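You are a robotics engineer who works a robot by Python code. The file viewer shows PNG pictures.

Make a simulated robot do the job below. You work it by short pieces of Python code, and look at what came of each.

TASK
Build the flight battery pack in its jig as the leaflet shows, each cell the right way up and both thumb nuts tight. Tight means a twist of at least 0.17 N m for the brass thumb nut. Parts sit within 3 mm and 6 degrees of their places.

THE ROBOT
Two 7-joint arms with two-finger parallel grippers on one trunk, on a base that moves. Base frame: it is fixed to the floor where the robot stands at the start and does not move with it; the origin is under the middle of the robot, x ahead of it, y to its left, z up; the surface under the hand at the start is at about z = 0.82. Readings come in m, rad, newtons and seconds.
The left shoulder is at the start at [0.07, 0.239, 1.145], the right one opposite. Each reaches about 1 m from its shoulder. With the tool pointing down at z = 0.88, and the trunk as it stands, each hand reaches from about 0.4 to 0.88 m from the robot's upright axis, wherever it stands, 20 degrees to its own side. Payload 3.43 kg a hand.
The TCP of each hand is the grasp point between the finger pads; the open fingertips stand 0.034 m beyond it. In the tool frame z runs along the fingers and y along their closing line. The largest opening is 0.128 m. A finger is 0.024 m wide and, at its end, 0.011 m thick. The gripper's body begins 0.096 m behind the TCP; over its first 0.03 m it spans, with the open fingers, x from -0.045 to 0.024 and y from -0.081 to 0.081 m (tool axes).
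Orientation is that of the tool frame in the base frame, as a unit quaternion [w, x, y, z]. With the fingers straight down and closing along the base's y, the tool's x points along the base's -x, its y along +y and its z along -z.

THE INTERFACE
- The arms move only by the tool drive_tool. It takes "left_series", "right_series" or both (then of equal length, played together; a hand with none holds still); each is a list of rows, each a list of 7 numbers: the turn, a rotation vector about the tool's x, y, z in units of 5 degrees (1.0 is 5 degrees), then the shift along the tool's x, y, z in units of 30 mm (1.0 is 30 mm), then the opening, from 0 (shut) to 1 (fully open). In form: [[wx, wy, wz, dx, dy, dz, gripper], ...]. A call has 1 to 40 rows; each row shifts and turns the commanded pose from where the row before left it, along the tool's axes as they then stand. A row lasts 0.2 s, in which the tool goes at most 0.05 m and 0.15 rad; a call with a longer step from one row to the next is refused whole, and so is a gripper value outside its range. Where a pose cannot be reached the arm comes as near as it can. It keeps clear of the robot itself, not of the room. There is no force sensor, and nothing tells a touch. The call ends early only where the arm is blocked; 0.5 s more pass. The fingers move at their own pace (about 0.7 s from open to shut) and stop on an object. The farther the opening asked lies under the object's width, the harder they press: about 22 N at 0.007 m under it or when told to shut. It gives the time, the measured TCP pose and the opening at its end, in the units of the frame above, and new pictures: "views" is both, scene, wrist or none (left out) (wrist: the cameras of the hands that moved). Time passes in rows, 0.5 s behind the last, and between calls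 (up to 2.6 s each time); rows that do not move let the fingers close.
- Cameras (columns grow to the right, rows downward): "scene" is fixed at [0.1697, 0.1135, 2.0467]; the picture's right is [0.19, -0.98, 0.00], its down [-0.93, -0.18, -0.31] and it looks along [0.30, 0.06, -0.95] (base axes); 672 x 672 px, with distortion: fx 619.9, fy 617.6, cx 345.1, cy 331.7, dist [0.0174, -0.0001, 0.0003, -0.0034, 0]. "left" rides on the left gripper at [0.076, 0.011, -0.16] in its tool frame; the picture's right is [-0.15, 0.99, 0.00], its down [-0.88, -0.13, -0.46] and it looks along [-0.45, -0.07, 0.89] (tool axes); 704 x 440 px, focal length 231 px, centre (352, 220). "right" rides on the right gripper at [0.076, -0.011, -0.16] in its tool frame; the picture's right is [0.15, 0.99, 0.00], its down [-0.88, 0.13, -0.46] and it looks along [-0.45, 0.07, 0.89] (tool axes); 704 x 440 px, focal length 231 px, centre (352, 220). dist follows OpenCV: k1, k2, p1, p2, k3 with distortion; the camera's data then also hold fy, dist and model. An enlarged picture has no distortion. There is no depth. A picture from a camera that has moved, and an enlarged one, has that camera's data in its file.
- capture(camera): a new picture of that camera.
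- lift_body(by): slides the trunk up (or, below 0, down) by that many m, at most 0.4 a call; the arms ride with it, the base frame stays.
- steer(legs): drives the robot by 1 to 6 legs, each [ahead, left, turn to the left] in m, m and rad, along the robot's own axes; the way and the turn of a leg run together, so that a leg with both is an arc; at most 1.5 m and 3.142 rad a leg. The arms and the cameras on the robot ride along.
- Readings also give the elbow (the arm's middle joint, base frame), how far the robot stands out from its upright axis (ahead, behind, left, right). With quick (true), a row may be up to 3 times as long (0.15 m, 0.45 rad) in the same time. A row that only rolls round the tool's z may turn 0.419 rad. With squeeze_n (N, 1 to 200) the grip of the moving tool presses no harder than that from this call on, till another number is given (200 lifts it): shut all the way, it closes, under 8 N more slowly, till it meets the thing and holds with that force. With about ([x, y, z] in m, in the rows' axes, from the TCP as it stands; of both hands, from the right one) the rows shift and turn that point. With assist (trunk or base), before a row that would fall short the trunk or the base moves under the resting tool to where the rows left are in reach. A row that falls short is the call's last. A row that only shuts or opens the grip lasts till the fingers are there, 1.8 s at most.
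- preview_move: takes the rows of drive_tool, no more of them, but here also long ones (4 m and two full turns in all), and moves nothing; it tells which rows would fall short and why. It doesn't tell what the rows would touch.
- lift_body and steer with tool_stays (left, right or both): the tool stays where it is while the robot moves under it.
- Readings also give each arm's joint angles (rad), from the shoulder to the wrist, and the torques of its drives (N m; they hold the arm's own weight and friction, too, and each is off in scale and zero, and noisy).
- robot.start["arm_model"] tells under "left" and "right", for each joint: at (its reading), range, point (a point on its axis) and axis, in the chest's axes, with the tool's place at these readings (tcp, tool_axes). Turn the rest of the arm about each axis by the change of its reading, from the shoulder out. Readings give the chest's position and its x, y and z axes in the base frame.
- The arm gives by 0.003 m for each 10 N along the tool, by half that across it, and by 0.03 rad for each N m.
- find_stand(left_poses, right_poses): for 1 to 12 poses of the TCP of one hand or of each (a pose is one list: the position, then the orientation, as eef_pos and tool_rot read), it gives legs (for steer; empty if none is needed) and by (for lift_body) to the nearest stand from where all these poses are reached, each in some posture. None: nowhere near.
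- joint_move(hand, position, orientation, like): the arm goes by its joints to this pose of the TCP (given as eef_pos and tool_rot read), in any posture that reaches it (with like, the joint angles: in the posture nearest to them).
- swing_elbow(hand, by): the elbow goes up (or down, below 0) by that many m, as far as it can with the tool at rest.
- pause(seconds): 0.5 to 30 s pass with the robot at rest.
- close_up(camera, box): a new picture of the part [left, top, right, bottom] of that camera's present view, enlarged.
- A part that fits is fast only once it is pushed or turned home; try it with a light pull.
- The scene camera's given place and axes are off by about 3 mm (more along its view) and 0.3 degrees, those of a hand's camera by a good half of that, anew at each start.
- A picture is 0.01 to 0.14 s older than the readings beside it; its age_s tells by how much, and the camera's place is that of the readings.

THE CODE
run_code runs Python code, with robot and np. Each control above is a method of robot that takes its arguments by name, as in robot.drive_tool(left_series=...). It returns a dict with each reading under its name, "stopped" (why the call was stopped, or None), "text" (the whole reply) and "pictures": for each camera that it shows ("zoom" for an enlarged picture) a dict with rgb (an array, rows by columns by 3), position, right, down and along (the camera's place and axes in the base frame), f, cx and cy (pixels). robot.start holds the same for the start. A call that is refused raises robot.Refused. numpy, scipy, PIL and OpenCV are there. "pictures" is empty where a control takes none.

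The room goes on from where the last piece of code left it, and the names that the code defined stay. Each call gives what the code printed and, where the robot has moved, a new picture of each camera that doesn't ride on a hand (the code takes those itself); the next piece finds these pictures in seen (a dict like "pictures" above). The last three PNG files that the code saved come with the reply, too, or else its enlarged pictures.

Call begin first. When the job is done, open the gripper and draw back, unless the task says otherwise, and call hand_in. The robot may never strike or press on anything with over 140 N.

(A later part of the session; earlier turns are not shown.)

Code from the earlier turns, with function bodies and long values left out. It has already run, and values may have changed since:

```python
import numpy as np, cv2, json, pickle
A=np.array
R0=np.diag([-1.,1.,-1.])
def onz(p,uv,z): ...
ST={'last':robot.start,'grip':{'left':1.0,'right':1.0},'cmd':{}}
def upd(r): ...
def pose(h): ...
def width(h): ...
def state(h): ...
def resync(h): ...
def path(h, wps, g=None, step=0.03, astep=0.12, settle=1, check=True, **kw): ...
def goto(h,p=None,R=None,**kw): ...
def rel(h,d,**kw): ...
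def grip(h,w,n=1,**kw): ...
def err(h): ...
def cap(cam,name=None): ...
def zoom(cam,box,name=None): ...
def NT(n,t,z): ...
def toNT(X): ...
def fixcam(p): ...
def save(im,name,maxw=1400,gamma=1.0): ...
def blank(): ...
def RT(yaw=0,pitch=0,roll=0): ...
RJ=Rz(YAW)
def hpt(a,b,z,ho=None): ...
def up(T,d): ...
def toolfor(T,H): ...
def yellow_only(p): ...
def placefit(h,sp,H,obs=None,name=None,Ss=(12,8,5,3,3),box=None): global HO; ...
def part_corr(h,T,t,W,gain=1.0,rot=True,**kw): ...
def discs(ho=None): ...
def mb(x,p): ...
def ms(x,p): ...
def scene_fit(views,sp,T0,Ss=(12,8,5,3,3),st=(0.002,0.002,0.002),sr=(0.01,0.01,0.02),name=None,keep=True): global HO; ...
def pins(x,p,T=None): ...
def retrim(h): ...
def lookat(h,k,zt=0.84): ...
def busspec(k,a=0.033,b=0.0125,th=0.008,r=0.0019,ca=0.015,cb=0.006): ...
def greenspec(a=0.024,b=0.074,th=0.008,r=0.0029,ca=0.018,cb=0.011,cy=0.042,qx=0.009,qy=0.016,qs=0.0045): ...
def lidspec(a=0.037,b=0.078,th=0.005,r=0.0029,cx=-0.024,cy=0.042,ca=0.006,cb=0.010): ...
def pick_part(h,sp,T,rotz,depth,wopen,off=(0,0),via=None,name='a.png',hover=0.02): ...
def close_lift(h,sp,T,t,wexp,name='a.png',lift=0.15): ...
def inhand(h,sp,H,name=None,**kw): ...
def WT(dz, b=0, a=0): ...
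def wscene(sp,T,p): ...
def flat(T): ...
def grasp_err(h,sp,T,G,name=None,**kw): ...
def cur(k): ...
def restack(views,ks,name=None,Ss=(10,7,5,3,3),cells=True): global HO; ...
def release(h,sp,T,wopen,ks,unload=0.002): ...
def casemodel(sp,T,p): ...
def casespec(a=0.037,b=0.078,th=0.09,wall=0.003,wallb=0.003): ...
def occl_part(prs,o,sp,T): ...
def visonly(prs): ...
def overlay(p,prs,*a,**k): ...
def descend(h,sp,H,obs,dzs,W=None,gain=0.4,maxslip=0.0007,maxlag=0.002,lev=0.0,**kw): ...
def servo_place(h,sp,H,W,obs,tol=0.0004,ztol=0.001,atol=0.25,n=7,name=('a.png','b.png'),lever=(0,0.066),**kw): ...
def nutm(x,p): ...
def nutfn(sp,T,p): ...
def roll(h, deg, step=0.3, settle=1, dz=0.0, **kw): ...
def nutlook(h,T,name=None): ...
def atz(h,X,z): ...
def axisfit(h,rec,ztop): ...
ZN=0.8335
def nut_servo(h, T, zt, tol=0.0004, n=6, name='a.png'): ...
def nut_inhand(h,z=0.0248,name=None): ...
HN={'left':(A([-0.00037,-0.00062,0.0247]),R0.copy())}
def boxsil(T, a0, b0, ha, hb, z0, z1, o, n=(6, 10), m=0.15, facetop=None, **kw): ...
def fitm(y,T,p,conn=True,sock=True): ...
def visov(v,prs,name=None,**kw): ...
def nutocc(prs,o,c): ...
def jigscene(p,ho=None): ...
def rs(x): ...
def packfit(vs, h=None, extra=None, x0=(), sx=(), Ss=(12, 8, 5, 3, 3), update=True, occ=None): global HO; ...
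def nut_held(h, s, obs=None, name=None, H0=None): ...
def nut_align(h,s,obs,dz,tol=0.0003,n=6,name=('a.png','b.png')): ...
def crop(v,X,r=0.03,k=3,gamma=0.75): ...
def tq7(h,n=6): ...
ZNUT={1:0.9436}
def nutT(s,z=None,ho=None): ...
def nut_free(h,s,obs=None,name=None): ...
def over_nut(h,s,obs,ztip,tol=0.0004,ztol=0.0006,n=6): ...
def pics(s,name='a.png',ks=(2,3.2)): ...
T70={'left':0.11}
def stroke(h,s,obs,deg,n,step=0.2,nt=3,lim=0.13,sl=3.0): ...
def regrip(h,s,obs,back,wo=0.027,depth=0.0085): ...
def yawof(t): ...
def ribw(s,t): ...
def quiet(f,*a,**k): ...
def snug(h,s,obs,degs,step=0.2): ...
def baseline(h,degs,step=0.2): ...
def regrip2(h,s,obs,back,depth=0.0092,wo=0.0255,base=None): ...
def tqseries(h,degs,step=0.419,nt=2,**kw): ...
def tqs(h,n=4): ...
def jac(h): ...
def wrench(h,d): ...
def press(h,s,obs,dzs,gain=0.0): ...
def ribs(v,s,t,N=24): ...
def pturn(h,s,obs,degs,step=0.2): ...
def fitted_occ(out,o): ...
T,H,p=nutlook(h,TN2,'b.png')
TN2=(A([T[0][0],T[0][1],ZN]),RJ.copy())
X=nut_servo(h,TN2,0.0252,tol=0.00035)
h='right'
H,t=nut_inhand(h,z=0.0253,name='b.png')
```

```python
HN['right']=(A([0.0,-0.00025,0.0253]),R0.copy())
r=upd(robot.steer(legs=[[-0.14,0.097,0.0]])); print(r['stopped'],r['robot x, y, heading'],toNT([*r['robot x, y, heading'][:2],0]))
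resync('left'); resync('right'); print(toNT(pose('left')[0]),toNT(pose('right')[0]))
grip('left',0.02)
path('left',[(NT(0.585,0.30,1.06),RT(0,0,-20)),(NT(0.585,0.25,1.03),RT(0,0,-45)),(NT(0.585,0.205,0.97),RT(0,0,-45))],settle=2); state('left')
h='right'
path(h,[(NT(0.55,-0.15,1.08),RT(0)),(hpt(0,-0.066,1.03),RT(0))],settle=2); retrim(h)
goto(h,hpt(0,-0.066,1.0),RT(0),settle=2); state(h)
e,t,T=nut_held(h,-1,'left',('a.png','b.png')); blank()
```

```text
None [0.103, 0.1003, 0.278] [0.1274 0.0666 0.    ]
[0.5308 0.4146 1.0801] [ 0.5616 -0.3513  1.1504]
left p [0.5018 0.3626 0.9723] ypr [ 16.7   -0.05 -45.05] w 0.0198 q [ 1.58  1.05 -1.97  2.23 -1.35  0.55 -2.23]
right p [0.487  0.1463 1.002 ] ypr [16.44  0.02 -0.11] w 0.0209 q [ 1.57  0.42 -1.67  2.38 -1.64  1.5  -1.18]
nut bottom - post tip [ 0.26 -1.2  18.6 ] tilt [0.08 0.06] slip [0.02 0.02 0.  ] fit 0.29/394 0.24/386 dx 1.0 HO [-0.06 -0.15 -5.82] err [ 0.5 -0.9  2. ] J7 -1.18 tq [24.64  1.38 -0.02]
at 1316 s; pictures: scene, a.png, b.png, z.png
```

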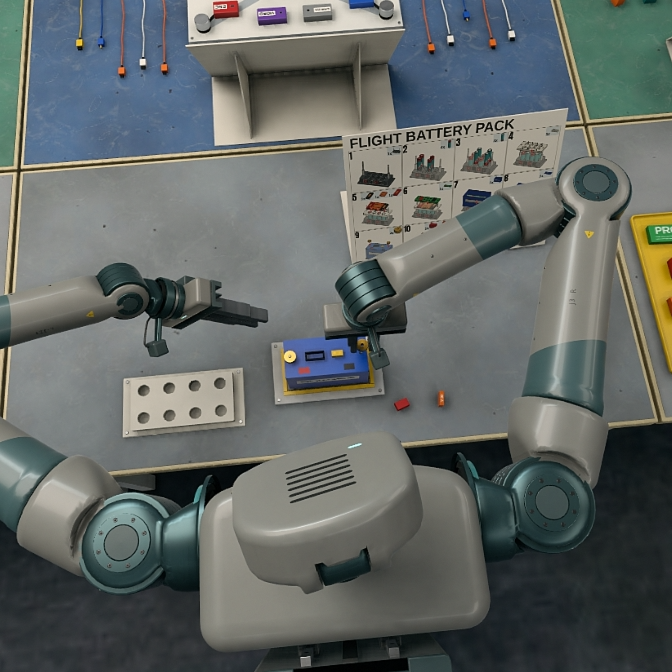

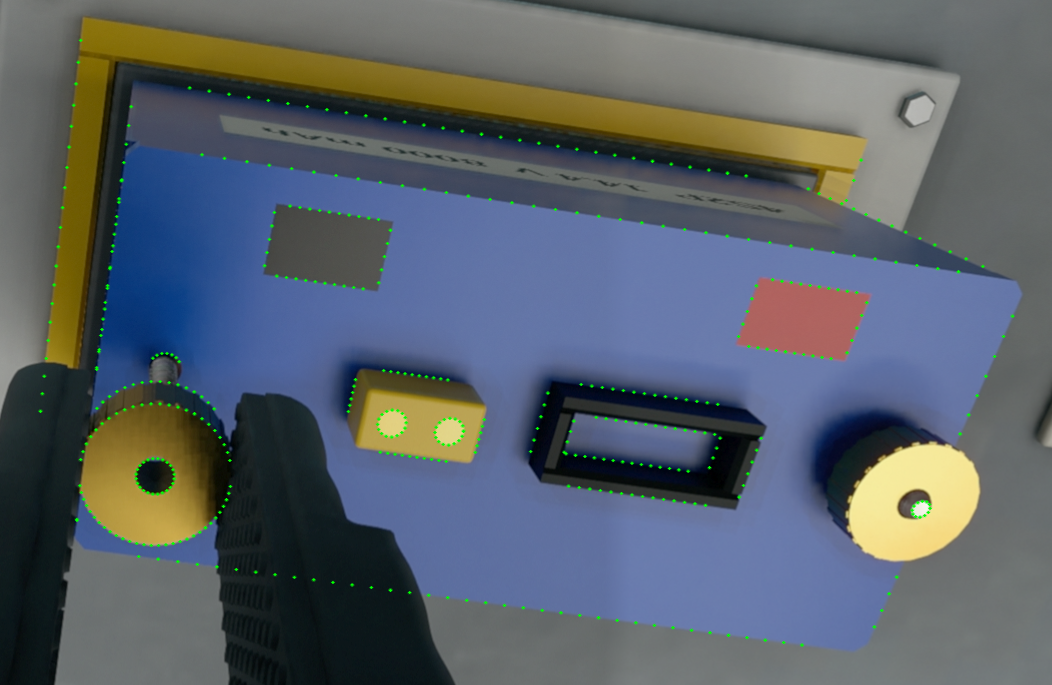

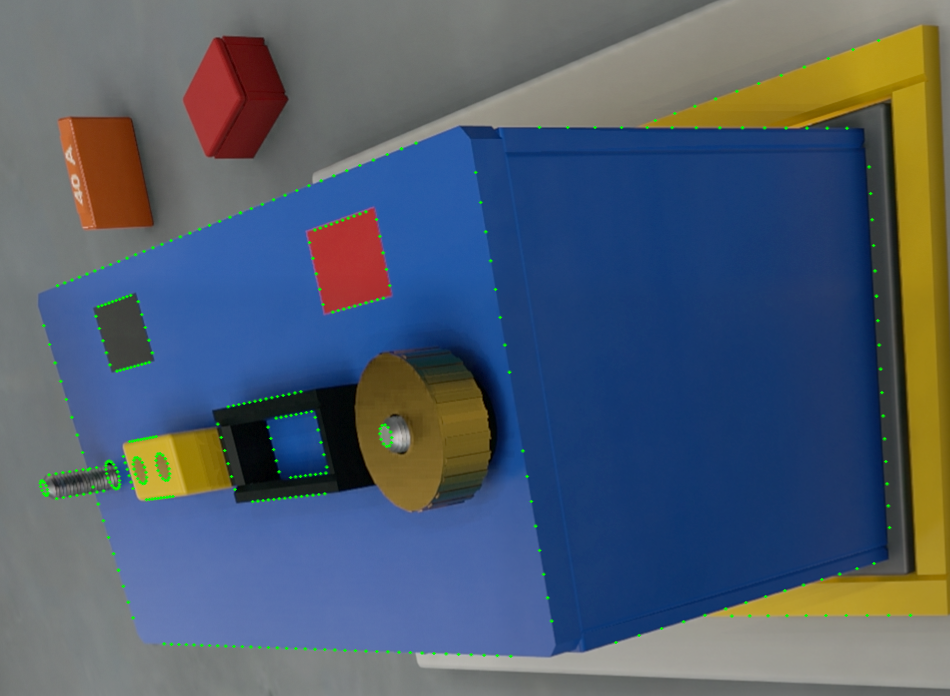

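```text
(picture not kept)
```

```python
h='right'; s_=-1
roll(h,87,settle=2)
e,t,T=nut_align(h,s_,'left',0.003,tol=0.0004,name=None); pics(s_,'b.png')
z=e[2]
for dz in [0.002]*7+[0.001]*6:
    d=-e*0.3; d[2]=-dz; z-=dz; rel(h,RJ@d,step=0.002,settle=2); e,t,T=nut_held(h,s_,'left'); print('   lag %.2f'%((e[2]-z)*1000),'tool z %.4f'%t[0][2])
    if e[2]-z>0.0018: break
pics(s_); blank()
```

```text
nut bottom - post tip [-0.32 -2.5  20.  ] tilt [0.27 0.02] slip [ 0.06  0.01 -0.18] fit 0.32/253 0.28/465 dx 0.9 HO [-0.04 -0.17 -5.91] err [-0.3 -1.7  2.7] J7 -2.71 tq [23.27  0.59  0.01]
nut bottom - post tip [-1.02 -0.72  4.03] tilt [ 0.3  -0.06] slip [ 0.02  0.02 -0.09] fit 0.34/226 0.29/453 dx 1.4 HO [-0.03 -0.16 -5.65] err [-0.3 -1.5  3.4] J7 -2.70 tq [22.76  1.32  0.02]
nut bottom - post tip [-0.8   0.16  2.97] tilt [0.24 0.04] slip [ 0.04  0.01 -0.13] fit 0.40/226 0.29/451 dx 1.6 HO [-0.08 -0.16 -5.98] err [-2.2 -2.4  2.7] J7 -2.70 tq [23.53  1.14  0.05]
nut bottom - post tip [0.25 0.06 3.16] tilt [ 0.3  -0.02] slip [ 0.04  0.03 -0.13] fit 0.39/230 0.27/450 dx 1.3 HO [-0.04 -0.16 -5.6 ] err [-0.1 -2.5  2.7] J7 -2.70 tq [24.45  1.15  0.07]
nut bottom - post tip [0.36 0.05 1.36] tilt [0.27 0.01] slip [ 0.07  0.01 -0.19] fit 0.39/225 0.28/450 dx 1.3 HO [-0.05 -0.15 -5.68] err [-0.2 -1.4  1. ] J7 -2.70 tq [22.88  1.17  0.11]
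   lag 0.20 tool z 0.9840
nut bottom - post tip [ 0.37  0.1  -0.56] tilt [ 0.23 -0.06] slip [ 0.07  0.02 -0.21] fit 0.35/224 0.29/453 dx 2.3 HO [-0.06 -0.13 -5.7 ] err [ 0.4 -2.3  2.3] J7 -2.70 tq [23.65  1.64  0.09]
   lag 0.28 tool z 0.9820
nut bottom - post tip [ 0.38  0.38 -3.28] tilt [ 0.21 -0.07] slip [-0.03  0.03  0.06] fit 0.30/220 0.26/384 dx 2.2 HO [-0.06 -0.08 -5.69] err [-0.9 -1.6  3.4] J7 -2.70 tq [23.4   1.68  0.09]
   lag -0.43 tool z 0.9796
nut bottom - post tip [ 0.24 -0.59 -4.31] tilt [ 0.29 -0.1 ] slip [ 0.09  0.02 -0.21] fit 0.37/216 0.27/443 dx 1.1 HO [-0.03 -0.07 -5.54] err [-1.  -2.1  3.9] J7 -2.70 tq [23.73  1.25  0.14]
   lag 0.53 tool z 0.9783
nut bottom - post tip [-0.55  0.75 -8.02] tilt [0.25 0.05] slip [-0.05  0.04  0.1 ] fit 0.44/197 0.28/365 dx 1.4 HO [-0.01 -0.06 -5.88] err [-1.3 -1.1  2.6] J7 -2.70 tq [22.83  1.37  0.12]
   lag -1.17 tool z 0.9749
nut bottom - post tip [ 0.35 -0.56 -8.66] tilt [ 0.22 -0.1 ] slip [ 0.1   0.   -0.25] fit 0.41/208 0.29/441 dx 1.0 HO [-0.06 -0.06 -6.35] err [-0.8 -1.7  1.6] J7 -2.71 tq [23.13  2.05  0.07]
   lag 0.18 tool z 0.9739
nut bottom - post tip [  0.58   0.29 -10.44] tilt [ 0.27 -0.01] slip [ 0.12  0.01 -0.28] fit 0.42/206 0.27/421 dx 1.2 HO [-0.04 -0.05 -6.04] err [ 1.5 -1.5  2.2] J7 -2.70 tq [23.59  1.81  0.05]
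   lag 0.40 tool z 0.9721
nut bottom - post tip [ -0.45   0.29 -11.17] tilt [0.22 0.06] slip [ 0.11  0.01 -0.27] fit 0.42/198 0.27/418 dx 1.2 HO [-0.04 -0.04 -6.35] err [-0.9 -0.5  3.7] J7 -2.70 tq [23.16  2.    0.09]
   lag 0.68 tool z 0.9714
nut bottom - post tip [  0.02  -0.05 -13.18] tilt [ 0.27 -0.05] slip [ 0.17  0.02 -0.23] fit 0.43/197 0.28/416 dx 1.7 HO [-0.04 -0.01 -6.02] err [-1.1 -0.9  2.6] J7 -2.70 tq [23.84  1.8   0.03]
   lag -0.33 tool z 0.9694
nut bottom - post tip [  0.03  -0.05 -13.2 ] tilt [ 0.26 -0.11] slip [ 0.17  0.02 -0.23] fit 0.39/197 0.28/414 dx 1.6 HO [-0.03  0.01 -6.04] err [-1.  -1.   3.6] J7 -2.70 tq [22.86  2.11  0.03]
   lag 0.64 tool z 0.9694
nut bottom - post tip [  0.02   0.01 -13.18] tilt [ 0.25 -0.14] slip [ 0.13  0.03 -0.13] fit 0.37/196 0.26/413 dx 1.5 HO [-0.02  0.03 -5.96] err [-1.  -1.   4.5] J7 -2.70 tq [21.6   1.18  0.01]
   lag 1.67 tool z 0.9695
nut bottom - post tip [  0.01  -0.02 -13.2 ] tilt [ 0.25 -0.18] slip [ 0.14  0.04 -0.16] fit 0.40/198 0.29/414 dx 1.6 HO [-0.02  0.05 -6.01] err [-1.  -1.1  5.5] J7 -2.70 tq [21.25  1.65  0.04]
   lag 2.64 tool z 0.9694
at 1330 s; pictures: scene, b.png, a.png, z.png
```

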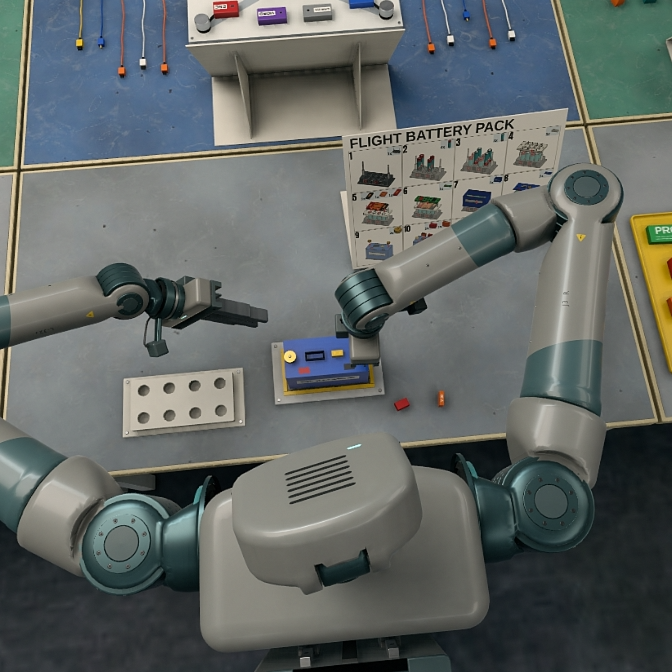

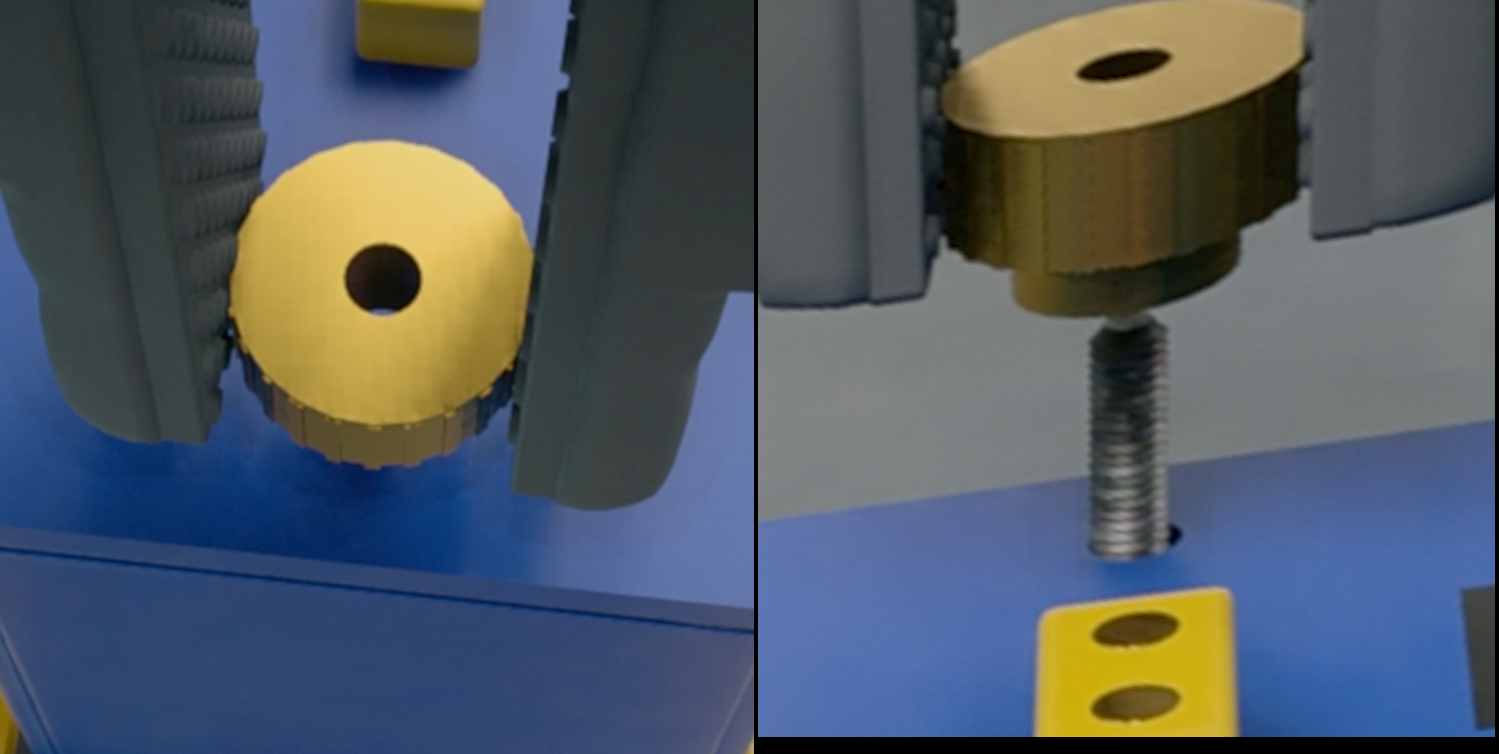

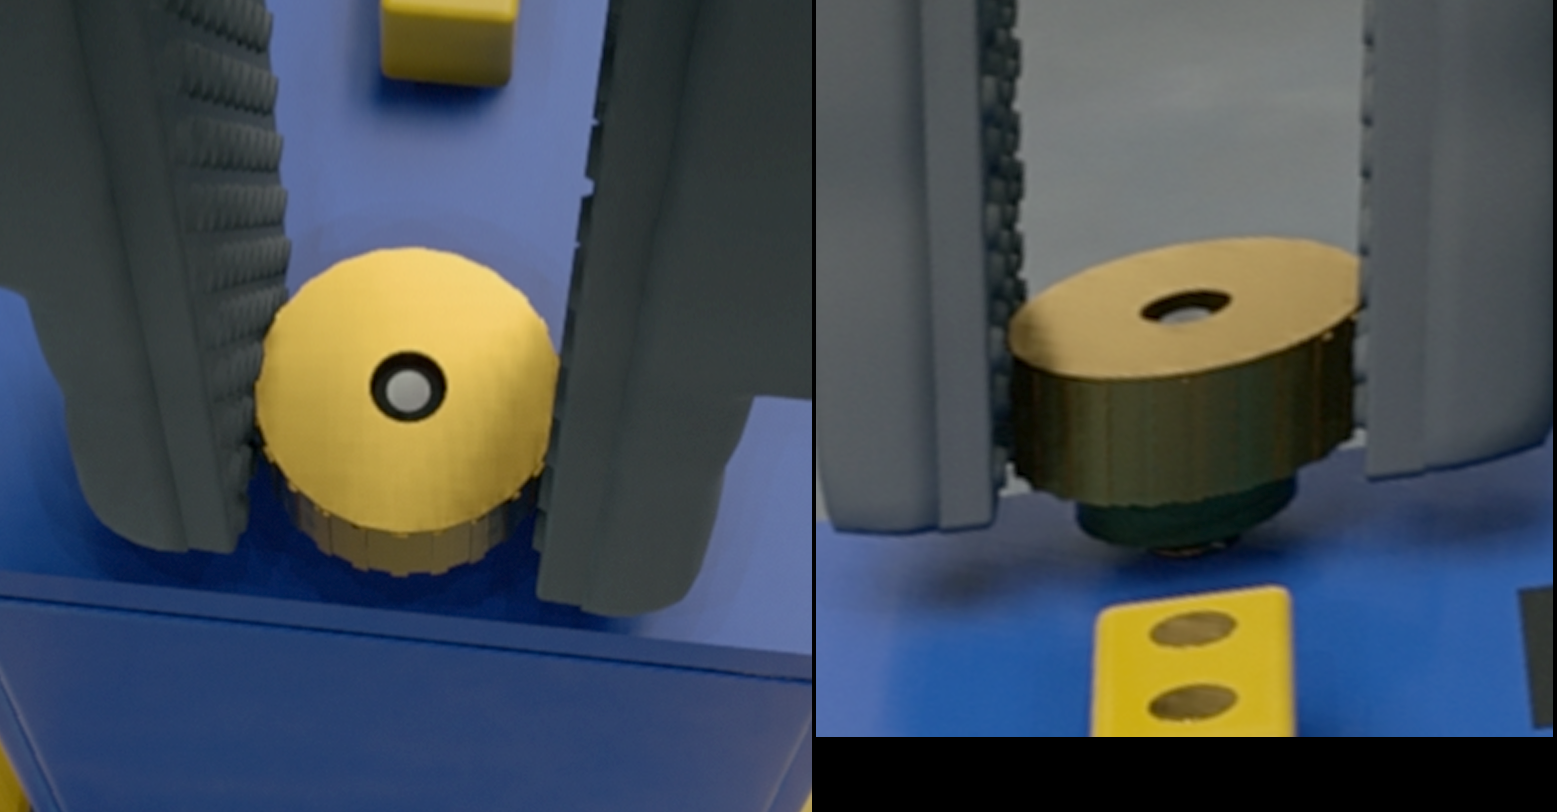

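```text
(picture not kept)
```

```python
h='right'; s_=-1; T70['right']=0.05
rel(h,[0,0,0.0013],settle=1)
for k in range(5):
    roll(h,-62,step=0.2,settle=1,dz=-0.0001); e,t,T=nut_held(h,s_,'left')
pics(s_,'b.png'); ZNUT[-1]=0.9436
rel(h,[0,0,0.001]); regrip(h,s_,'left',310)
stroke(h,s_,'left',51.6,6,nt=2,lim=0.2); pics(s_); blank()
```

```text
nut bottom - post tip [  0.14   0.06 -13.7 ] tilt [ 0.05 -0.23] slip [ 0.12  0.   -0.14] fit 0.29/304 0.27/352 dx 1.1 HO [-0.04 -0.05 -6.31] err [-0.8 -1.3  4.2] J7 -1.62 tq [22.05  1.84  0.16]
nut bottom - post tip [  0.19  -0.1  -13.86] tilt [-0.15  0.09] slip [0.06 0.07 0.21] fit 0.38/381 0.28/351 dx 1.3 HO [-0.04  0.03 -6.08] err [-0.9 -1.5  4.2] J7 -0.55 tq [22.35  1.56  0.13]
nut bottom - post tip [  0.1   -0.27 -13.67] tilt [-0.02  0.23] slip [0.01 0.05 0.31] fit 0.39/337 0.27/407 dx 1.2 HO [-0.05  0.03 -6.42] err [-1.6 -1.6  3.8] J7 0.52 tq [20.84  1.75  0.1 ]
nut bottom - post tip [ -0.05  -0.17 -13.93] tilt [0.21 0.03] slip [-0.03  0.01  0.17] fit 0.42/387 0.27/345 dx 1.1 HO [-0.03  0.1  -6.3 ] err [-1.7 -1.3  3.7] J7 1.58 tq [21.    1.89  0.07]
nut bottom - post tip [  0.03  -0.06 -14.12] tilt [ 0.15 -0.26] slip [0.08 0.05 0.08] fit 0.23/225 0.28/348 dx 1.2 HO [-0.06  0.01 -6.99] err [-1.6 -1.1  3.7] J7 2.66 tq [21.78  1.82  0.02]
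nut top 943.47 axis-post [-0.01 -0.13] tips z 935.2 tilt [ 0.21 -0.17] fit 0.32/240 0.27/373 dx 1.0 HO [-0.04 -0.07 -6.54] err [-1.7 -1.2  3. ] J7 2.66 tq7 0.07 w 0.0266
nut top 943.66 axis-post [-0.33  0.45] tips z 946.5 tilt [0.22 0.07] fit 0.46/241 0.25/443 dx 1.1 HO [ 0.   -0.09 -5.67] err [-1.  -1.6  2.3] J7 -2.70 tq7 0.03 w 0.0266
nut top 943.66 axis-post [-0.33  0.46] tips z 946.5 tilt [0.23 0.07] fit 0.45/241 0.25/443 dx 1.1 HO [ 0.02 -0.11 -5.59] err [-1.  -1.6  2.3] J7 -2.70 tq7 0.03 w 0.0266
nut top 943.66 axis-post [-0.6  -0.25] tips z 936.0 tilt [0.17 0.11] fit 0.46/219 0.27/434 dx 1.1 HO [ 0.   -0.1  -5.77] err [-0.7 -1.6  1.2] J7 -2.70 tq7 0.09 w 0.0266
nut top 943.66 axis-post [-0.67 -0.39] tips z 935.8 tilt [0.18 0.11] fit 0.43/219 0.26/433 dx 1.1 HO [-0.   -0.1  -5.77] err [-1.1 -1.8  1.5] J7 -2.70 tq7 0.01 w 0.0266
nut top 943.65 axis-post [ 0.35 -0.53] tips z 935.2 tilt [0.16 0.11] fit 0.47/222 0.26/434 dx 1.0 HO [-0.01 -0.11 -5.81] err [-1.3 -2.6  2.9] J7 -2.70 tq7 0.13 w 0.0266
nut top 943.66 axis-post [ 0.31 -0.53] tips z 935.2 tilt [0.16 0.12] fit 0.44/218 0.27/436 dx 1.1 HO [-0.01 -0.13 -5.71] err [-1.2 -3.   2.9] J7 -2.70 tq7 0.06 w 0.0266
nut top 943.67 axis-post [0.45 0.34] tips z 934.8 tilt [0.17 0.06] fit 0.44/221 0.27/428 dx 2.2 HO [-0.03 -0.11 -5.88] err [-0.8 -1.6  0.9] J7 -2.70 tq7 0.04 w 0.0266
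not converged
nut top 943.65 axis-post [0.01 0.27] tips z 935.3 tilt [0.2  0.09] fit 0.43/201 0.27/419 dx 2.1 HO [ 0.11 -0.1  -4.42] err [-0.9 -1.6  1.3] J7 -2.70 tq7 0.01 w 0.0207
  ribs [(-4.2, 0.134), (-3.5, 0.056)]
nut top 943.59 axis-post [0.34 0.35] tips z 934.7 tilt [0.21 0.13] fit 0.34/243 0.29/349 dx 1.2 HO [-0.02 -0.06 -6.31] err [-0.9 -1.6  1.3] J7 -1.80 tq7 0.14 w 0.0207
    tq7 0.070 yaw err -0.35 ribs [(-4.2, 0.115), (-3.2, 0.071)] slip 0.2
nut top 943.43 axis-post [ 0.39 -0.05] tips z 935.0 tilt [0.08 0.2 ] fit 0.38/397 0.30/349 dx 0.9 HO [ 0.1   0.11 -4.47] err [-0.6 -1.8  1.3] J7 -0.90 tq7 0.05 w 0.0207
    tq7 0.050 yaw err -0.33 ribs [(-5.1, 0.099), (-4.5, 0.047)] slip -0.9
nut top 943.38 axis-post [ 0.25 -0.36] tips z 934.8 tilt [0.16 0.07] fit 0.38/393 0.30/405 dx 1.5 HO [-0.07  0.25 -5.26] err [-1.9 -2.1  1.6] J7 -0.02 tq7 0.13 w 0.0207
    tq7 0.080 yaw err -0.14 ribs [(-4.1, 0.066), (-4.0, 0.079)] slip -0.1
nut top 943.30 axis-post [-0.05 -0.3 ] tips z 935.1 tilt [0.   0.06] fit 0.33/377 0.30/377 dx 0.8 HO [ 0.34  0.28 -1.68] err [-1.6 -1.8  1.9] J7 0.87 tq7 -0.01 w 0.0207
    tq7 0.000 yaw err 0.09 ribs [(-4.5, 0.117), (-4.0, 0.06)] slip -0.3
nut top 943.09 axis-post [-0.06 -0.14] tips z 935.3 tilt [0.16 0.08] fit 0.40/392 0.31/334 dx 1.1 HO [ 0.16  0.41 -4.19] err [-2.2 -1.7  2. ] J7 1.76 tq7 0.09 w 0.0207
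    tq7 0.065 yaw err -0.11 ribs [(-4.8, 0.102), (-4.2, 0.082)] slip -0.5
nut top 942.81 axis-post [-0.1   0.06] tips z 935.1 tilt [0.08 0.18] fit 0.39/233 0.29/341 dx 1.0 HO [ 0.21  0.45 -3.38] err [-1.1 -3.2  3.9] J7 2.67 tq7 0.07 w 0.0207
    tq7 0.035 yaw err -0.06 ribs [(-4.5, 0.141), (-4.1, 0.043)] slip -0.4
at 1367 s; pictures: scene, b.png, a.png, z.png
```

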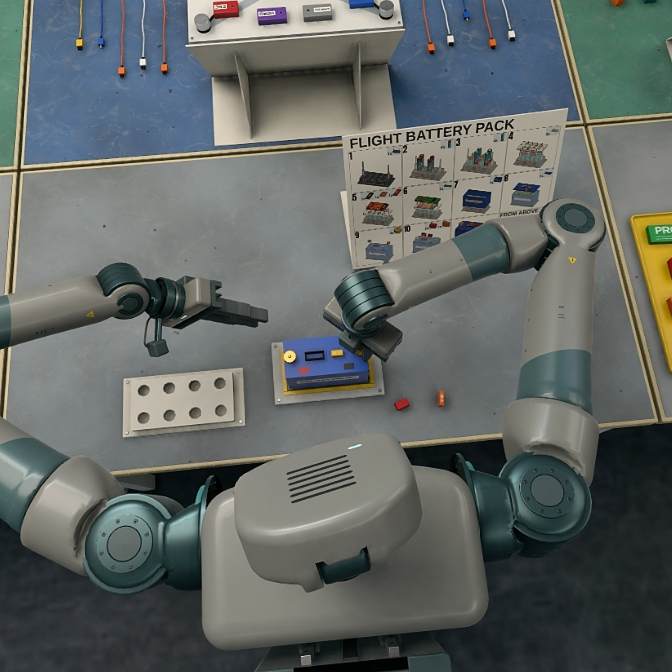

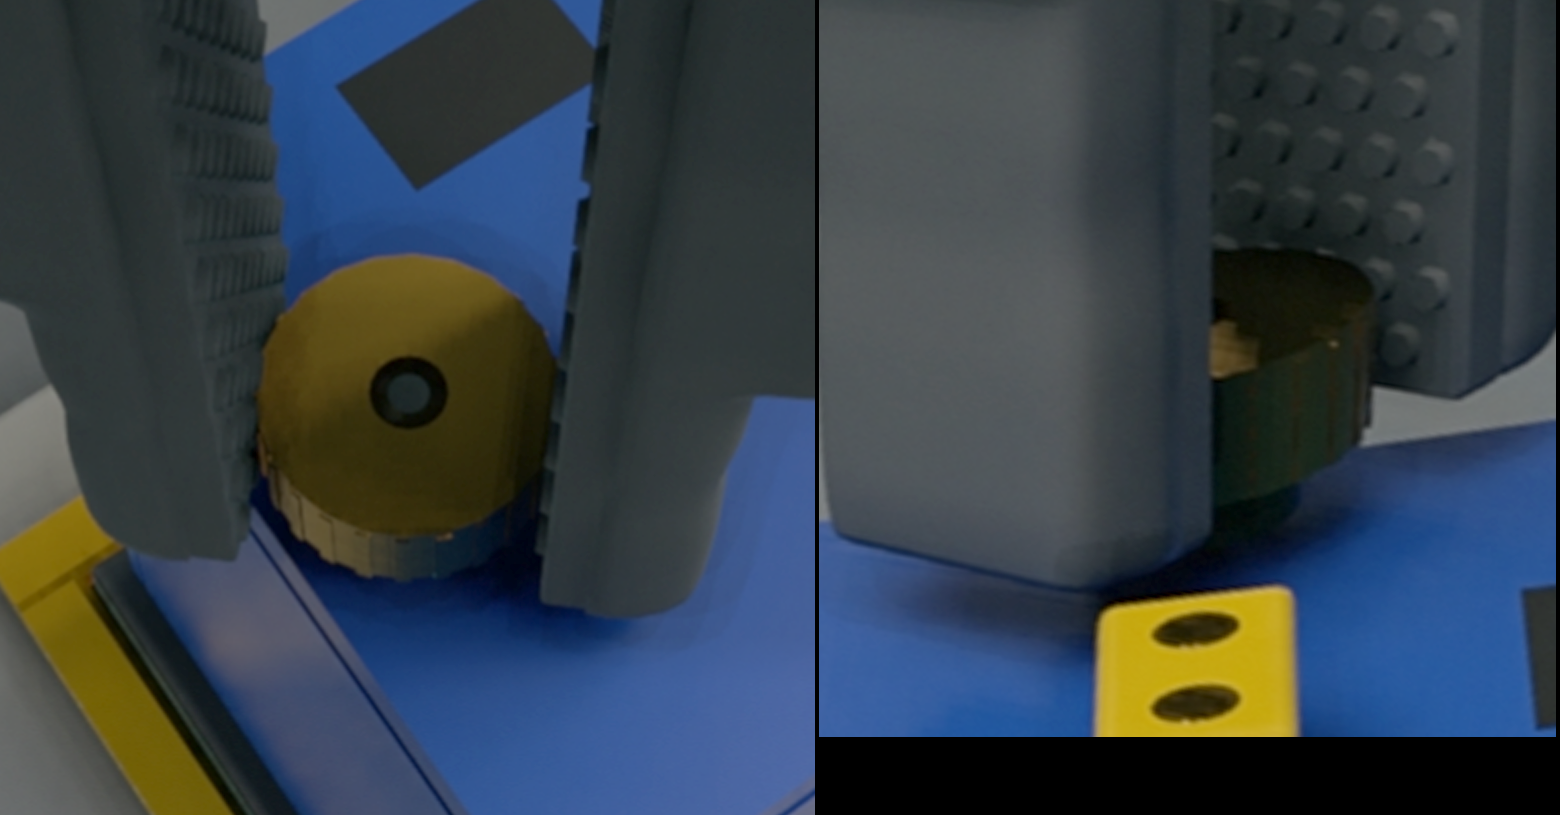

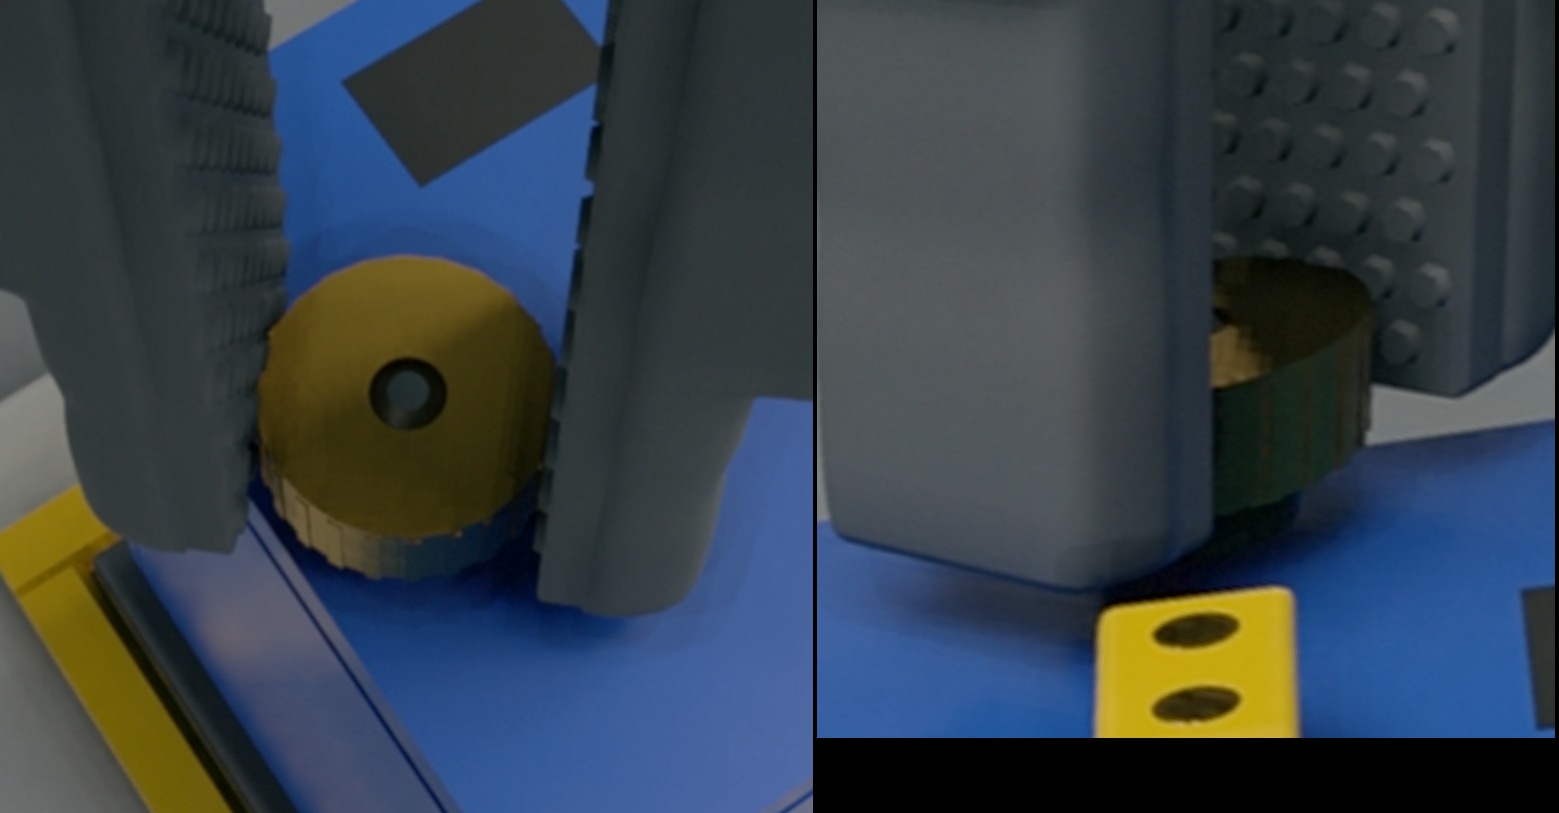

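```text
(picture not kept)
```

```python
quiet(regrip,h,s_,'left',309.6)
stop=stroke(h,s_,'left',51.6,6,nt=1,lim=0.25)
if not stop:
    quiet(regrip,h,s_,'left',309.6); stop=stroke(h,s_,'left',51.6,6,nt=1,lim=0.25)
pics(s_); blank()
```

```text
nut top 942.90 axis-post [0.04 0.13] tips z 934.6 tilt [-0.01 -0.09] fit 0.39/257 0.31/347 dx 1.2 HO [ 0.12  0.33 -4.97] err [-2.  -2.5  3.4] J7 -1.81 tq7 0.04 w 0.0207
    tq7 0.040 yaw err 0.06 ribs [(1.0, 0.135), (0.0, 0.089)] slip 0.0
nut top 942.81 axis-post [-0.    0.01] tips z 935.0 tilt [ 0.09 -0.06] fit 0.39/381 0.29/344 dx 1.1 HO [ 0.1   0.17 -4.75] err [-2.1 -2.6  3.4] J7 -0.92 tq7 0.06 w 0.0207
    tq7 0.060 yaw err 0.01 ribs [(1.3, 0.092), (1.3, 0.057)] slip 0.7
nut top 942.60 axis-post [ 0.09 -0.04] tips z 934.8 tilt [-0.06 -0.06] fit 0.48/426 0.29/390 dx 1.5 HO [-0.11  0.23 -5.3 ] err [-2.1 -2.7  3.4] J7 -0.03 tq7 0.11 w 0.0207
    tq7 0.110 yaw err -0.14 ribs [(1.3, 0.076), (-0.4, 0.042)] slip 0.1
nut top 942.49 axis-post [ 0.1  -0.08] tips z 934.7 tilt [0.05 0.08] fit 0.35/365 0.26/364 dx 1.2 HO [ 0.49  0.12 -0.68] err [-1.4 -2.8  3.4] J7 0.85 tq7 0.08 w 0.0207
    tq7 0.080 yaw err -0.16 ribs [(0.5, 0.109), (0.3, 0.068)] slip -0.2
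nut top 942.21 axis-post [ 0.26 -0.11] tips z 934.9 tilt [-0.02  0.21] fit 0.40/386 0.29/339 dx 1.2 HO [ 0.36  0.2  -2.  ] err [-1.2 -1.8  3.8] J7 1.76 tq7 0.02 w 0.0207
    tq7 0.020 yaw err -0.11 ribs [(-0.3, 0.096), (-0.4, 0.045)] slip -0.9
nut top 941.99 axis-post [ 0.22 -0.27] tips z 935.0 tilt [0.19 0.16] fit 0.23/200 0.31/340 dx 1.0 HO [ 0.35  0.24 -2.6 ] err [-1.  -1.6  4.1] J7 2.66 tq7 0.07 w 0.0207
    tq7 0.070 yaw err -0.06 ribs [(0.8, 0.127), (0.5, 0.061)] slip 0.1
nut top 942.29 axis-post [0.22 0.22] tips z 934.6 tilt [ 0.21 -0.08] fit 0.30/221 0.31/348 dx 1.2 HO [ 0.49  0.06 -0.82] err [-0.9 -3.2  4.7] J7 -1.81 tq7 0.0 w 0.0209
    tq7 0.000 yaw err -0.10 ribs [(-7.4, 0.112), (5.8, 0.006)] slip 0.2
nut top 942.00 axis-post [ 0.24 -0.07] tips z 934.8 tilt [ 0.02 -0.07] fit 0.42/377 0.31/345 dx 1.1 HO [0.57 0.11 0.15] err [-0.8 -3.6  4.7] J7 -0.91 tq7 0.11 w 0.0209
    tq7 0.110 yaw err -0.22 ribs [(6.3, 0.08), (5.8, 0.055)] slip -1.2
nut top 941.90 axis-post [ 0.17 -0.31] tips z 934.7 tilt [ 0.04 -0.11] fit 0.41/386 0.29/376 dx 1.2 HO [ 0.47  0.21 -0.35] err [-1.9 -1.4  4.4] J7 -0.02 tq7 0.09 w 0.0209
    tq7 0.090 yaw err -0.18 ribs [(6.8, 0.07), (6.9, 0.071)] slip -0.4
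nut top 941.81 axis-post [-0.01 -0.3 ] tips z 934.8 tilt [0.1  0.17] fit 0.34/372 0.30/362 dx 1.3 HO [ 0.64  0.2  -0.31] err [-2.  -1.2  4.4] J7 0.89 tq7 0.06 w 0.0209
    tq7 0.060 yaw err -0.48 ribs [(6.1, 0.131), (-5.0, 0.013)] slip -1.0
nut top 941.65 axis-post [ 0.01 -0.17] tips z 934.9 tilt [-0.11  0.14] fit 0.45/385 0.29/337 dx 1.2 HO [ 0.53  0.29 -0.9 ] err [-2.5 -1.6  3.8] J7 1.78 tq7 0.07 w 0.0209
    tq7 0.070 yaw err -0.22 ribs [(5.3, 0.079), (-4.7, 0.03)] slip -1.1
nut top 941.40 axis-post [-0.22  0.08] tips z 934.0 tilt [ 0.06 -0.13] fit 0.69/219 0.30/345 dx 1.2 HO [ 0.53  0.29 -0.9 ] err [-2.3 -1.3  3.7] J7 2.67 tq7 0.07 w 0.0209
    tq7 0.070 yaw err -0.18 ribs [(6.5, 0.146), (6.2, 0.038)] slip -0.9
at 1412 s; pictures: scene, a.png, z.png
```

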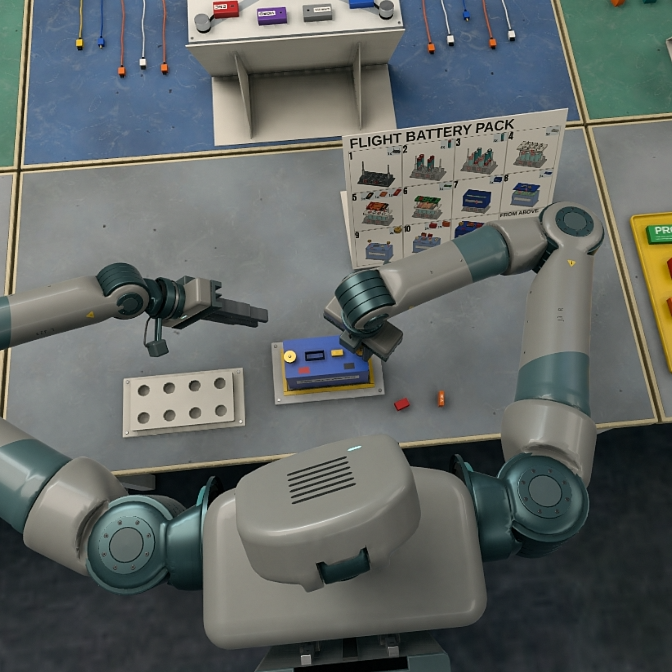

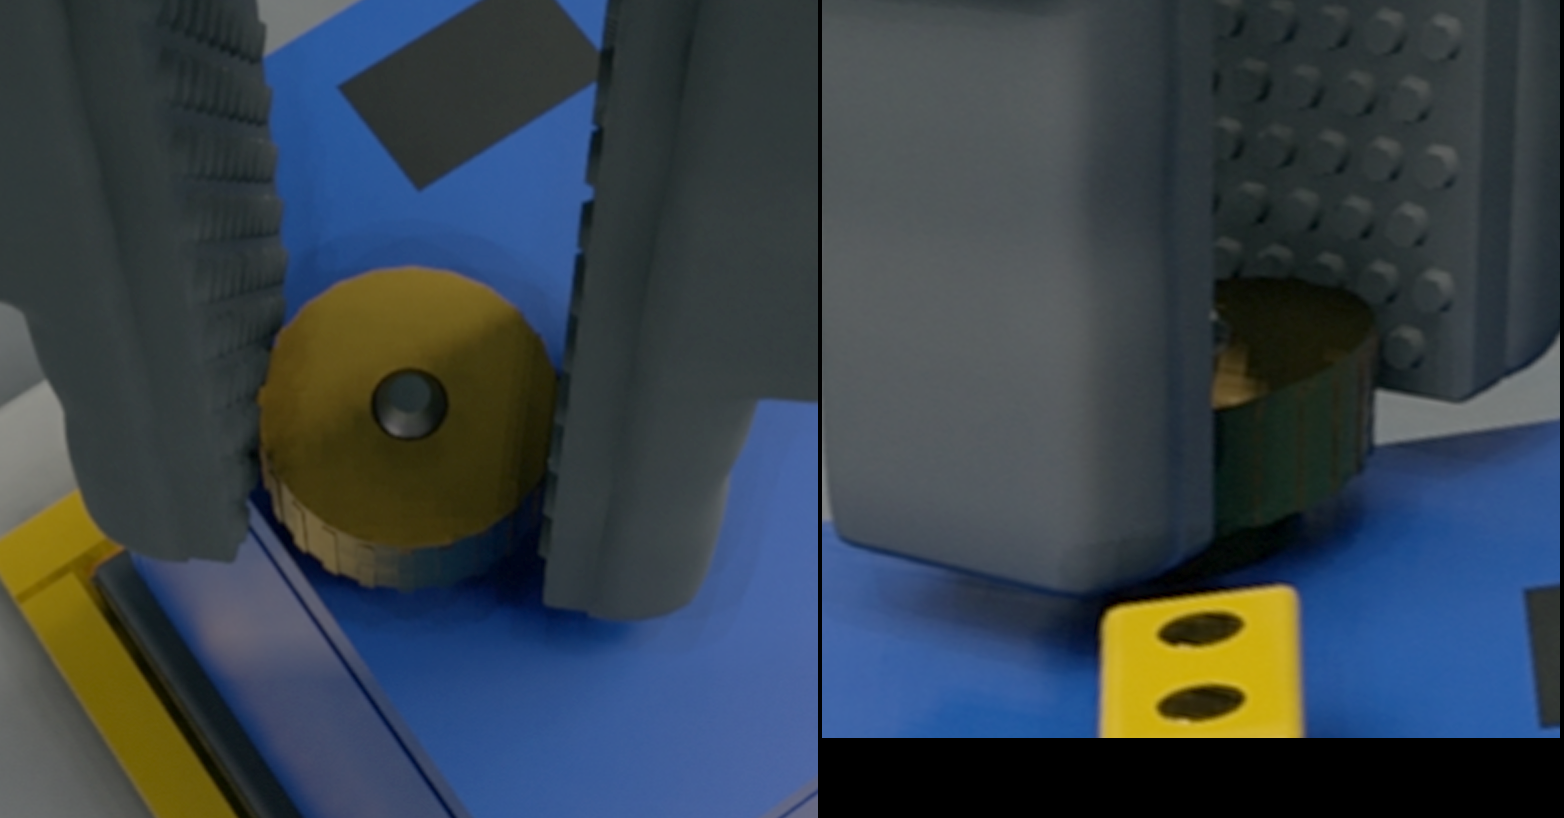

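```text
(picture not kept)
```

```python
quiet(regrip,h,s_,'left',309.6,depth=0.009)
def ramp(h,s,obs,degs):
    e,t=quiet(nut_free,h,s,obs); w0,p0,a=ribw(s,t); sl=0; L=[]; tot=0
    for d in degs:
        r=roll(h,-d,step=0.2,settle=0,dz=-0.0008*d/360 if sl<3 else 0); q0=r[h+'_joint torques'][6]; ye=err(h)[1][2]; e,t=quiet(nut_free,h,s,None); w,ph,a=ribw(s,t)
        ds=(ph-p0+4)%15-4; p0=ph; sl+=ds; tot+=d; L.append((tot,sl,q0,ye))
        print('%d: slip %.1f (%.2f) tq %.2f ye %.2f'%(tot,sl,a,q0,ye),np.round(e*1000,1),'%.2f'%max(packfit.med))
        if np.abs(e[:2]).max()>0.002: print('HALT'); break
    return A(L)
L2=ramp(h,s_,'left',[7]*44); e,t=nut_free(h,s_,'left'); pics(s_); blank()
```

```text
7: slip 0.1 (0.19) tq 0.13 ye -0.16 [ -0.   0. 933.] 0.47
14: slip 0.3 (0.20) tq 0.08 ye -0.14 [ -0.2  -0.  933.2] 0.50
21: slip 0.5 (0.22) tq 0.11 ye -0.19 [  0.    0.1 932.8] 0.32
28: slip 0.3 (0.18) tq 0.10 ye 0.06 [ -0.   -0.  933.1] 0.39
35: slip 0.6 (0.20) tq 0.05 ye -0.09 [  0.1   0.2 932.6] 0.27
42: slip 1.0 (0.20) tq 0.07 ye -0.06 [ -0.2  -0.1 933.3] 0.25
49: slip 0.6 (0.16) tq 0.10 ye -0.24 [ -0.1  -0.  933. ] 0.40
56: slip 0.6 (0.17) tq 0.08 ye -0.00 [ -0.1  -0.  933.1] 0.43
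63: slip -0.1 (0.15) tq 0.11 ye -0.15 [ -0.1  -0.  933.1] 0.40
70: slip 0.7 (0.15) tq 0.11 ye 0.07 [ -0.2  -0.1 933.3] 0.45
77: slip -0.2 (0.13) tq 0.12 ye -0.16 [ -0.2  -0.  933.5] 0.36
84: slip -0.1 (0.12) tq 0.08 ye 0.16 [ -0.2  -0.  933.4] 0.38
91: slip -0.2 (0.14) tq 0.12 ye -0.25 [ -0.2   0.  933.4] 0.36
98: slip -0.3 (0.17) tq 0.21 ye 0.08 [ -0.1   0.  933.3] 0.35
105: slip -1.1 (0.12) tq 0.19 ye -0.14 [ -0.1   0.1 933.4] 0.44
112: slip -1.5 (0.10) tq 0.05 ye 0.09 [ -0.2   0.2 933.4] 0.54
119: slip -0.6 (0.12) tq 0.12 ye -0.05 [ -0.1   0.1 933.3] 0.59
126: slip 0.0 (0.11) tq 0.17 ye 0.09 [ -0.    0.  933.3] 0.57
133: slip -0.7 (0.09) tq 0.04 ye -0.08 [ -0.    0.2 933.4] 0.54
140: slip 1.3 (0.12) tq 0.17 ye -0.01 [  0.    0.2 933.5] 0.52
147: slip 0.6 (0.13) tq 0.16 ye 0.17 [  0.    0.1 933.4] 0.43
154: slip -0.4 (0.05) tq 0.15 ye 0.04 [  0.1   0.  933.4] 0.36
161: slip 0.8 (0.14) tq 0.24 ye 0.28 [  0.1  -0.1 933.4] 0.29
168: slip 4.7 (0.06) tq 0.15 ye -0.07 [  0.2  -0.7 933.4] 0.35
175: slip 7.7 (0.10) tq 0.18 ye 0.41 [  0.2  -0.7 933.8] 0.54
182: slip 9.5 (0.12) tq 0.20 ye 0.12 [  0.1  -0.5 933.8] 0.47
189: slip 10.1 (0.13) tq 0.29 ye -0.19 [  0.1  -0.6 934. ] 0.51
196: slip 11.2 (0.12) tq 0.21 ye 0.24 [ -0.   -0.5 933.8] 0.42
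203: slip 12.1 (0.17) tq 0.23 ye 0.02 [ -0.1  -0.6 933.8] 0.30
210: slip 13.4 (0.16) tq 0.25 ye -0.00 [ -0.2  -0.5 933.6] 0.32
217: slip 15.0 (0.21) tq 0.17 ye -0.16 [ -0.   -0.2 933.7] 0.41
224: slip 15.9 (0.13) tq 0.20 ye 0.45 [  0.   -0.2 933.6] 0.45
231: slip 19.9 (0.17) tq 0.21 ye -0.08 [  0.9   0.5 933.9] 0.50
238: slip 26.4 (0.16) tq 0.24 ye 0.15 [  1.    0.4 933.9] 0.50
245: slip 28.0 (0.11) tq 0.24 ye 0.25 [  0.8   0.1 933.8] 0.49
252: slip 28.8 (0.12) tq 0.23 ye 0.29 [  0.7   0.1 933.8] 0.51
259: slip 29.9 (0.15) tq 0.23 ye 0.17 [  1.1   0.  933.9] 0.49
266: slip 35.7 (0.15) tq 0.22 ye 0.18 [  1.3  -0.1 933.9] 0.48
273: slip 42.6 (0.15) tq 0.23 ye 0.25 [  1.2  -0.2 933.9] 0.41
280: slip 49.0 (0.15) tq 0.12 ye -0.09 [  1.2  -0.3 934. ] 0.46
287: slip 56.0 (0.12) tq 0.24 ye 0.14 [  1.3  -0.5 934.2] 0.41
294: slip 62.6 (0.18) tq 0.23 ye -0.09 [  0.9  -0.6 934.2] 0.35
301: slip 68.4 (0.14) tq 0.23 ye 0.10 [  0.8  -0.6 934.5] 0.32
308: slip 74.6 (0.14) tq 0.23 ye 0.11 [  1.   -0.8 934.4] 0.31
nut top 941.04 axis-post [ 0.95 -0.83] tips z 934.3 tilt [-0.07  0.26] fit 0.32/222 0.28/339 dx 1.6 HO [ 0.42 -0.21 -3.68] err [-1.3 -1.4  5.5] J7 2.63 tq7 0.23 w 0.0211
at 1457 s; pictures: scene, a.png, z.png
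```

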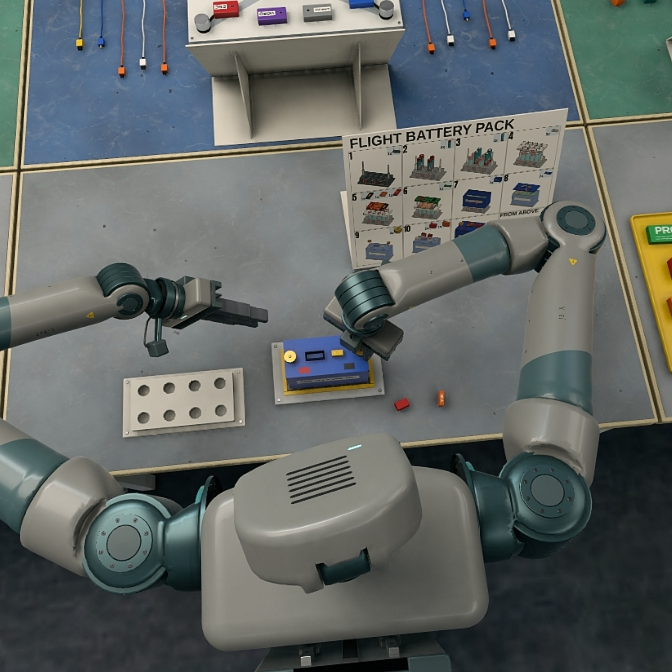

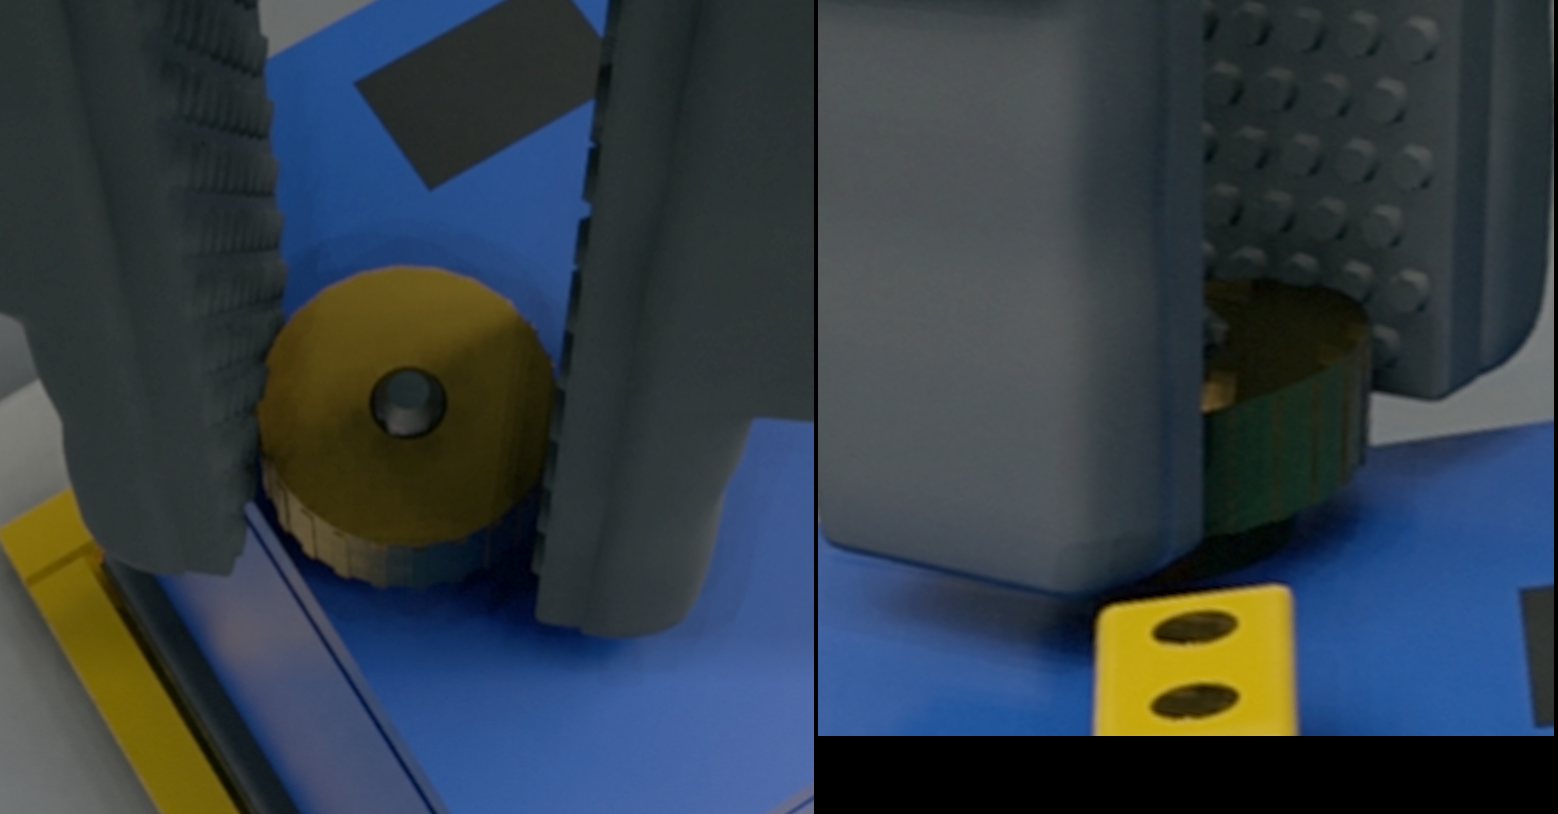

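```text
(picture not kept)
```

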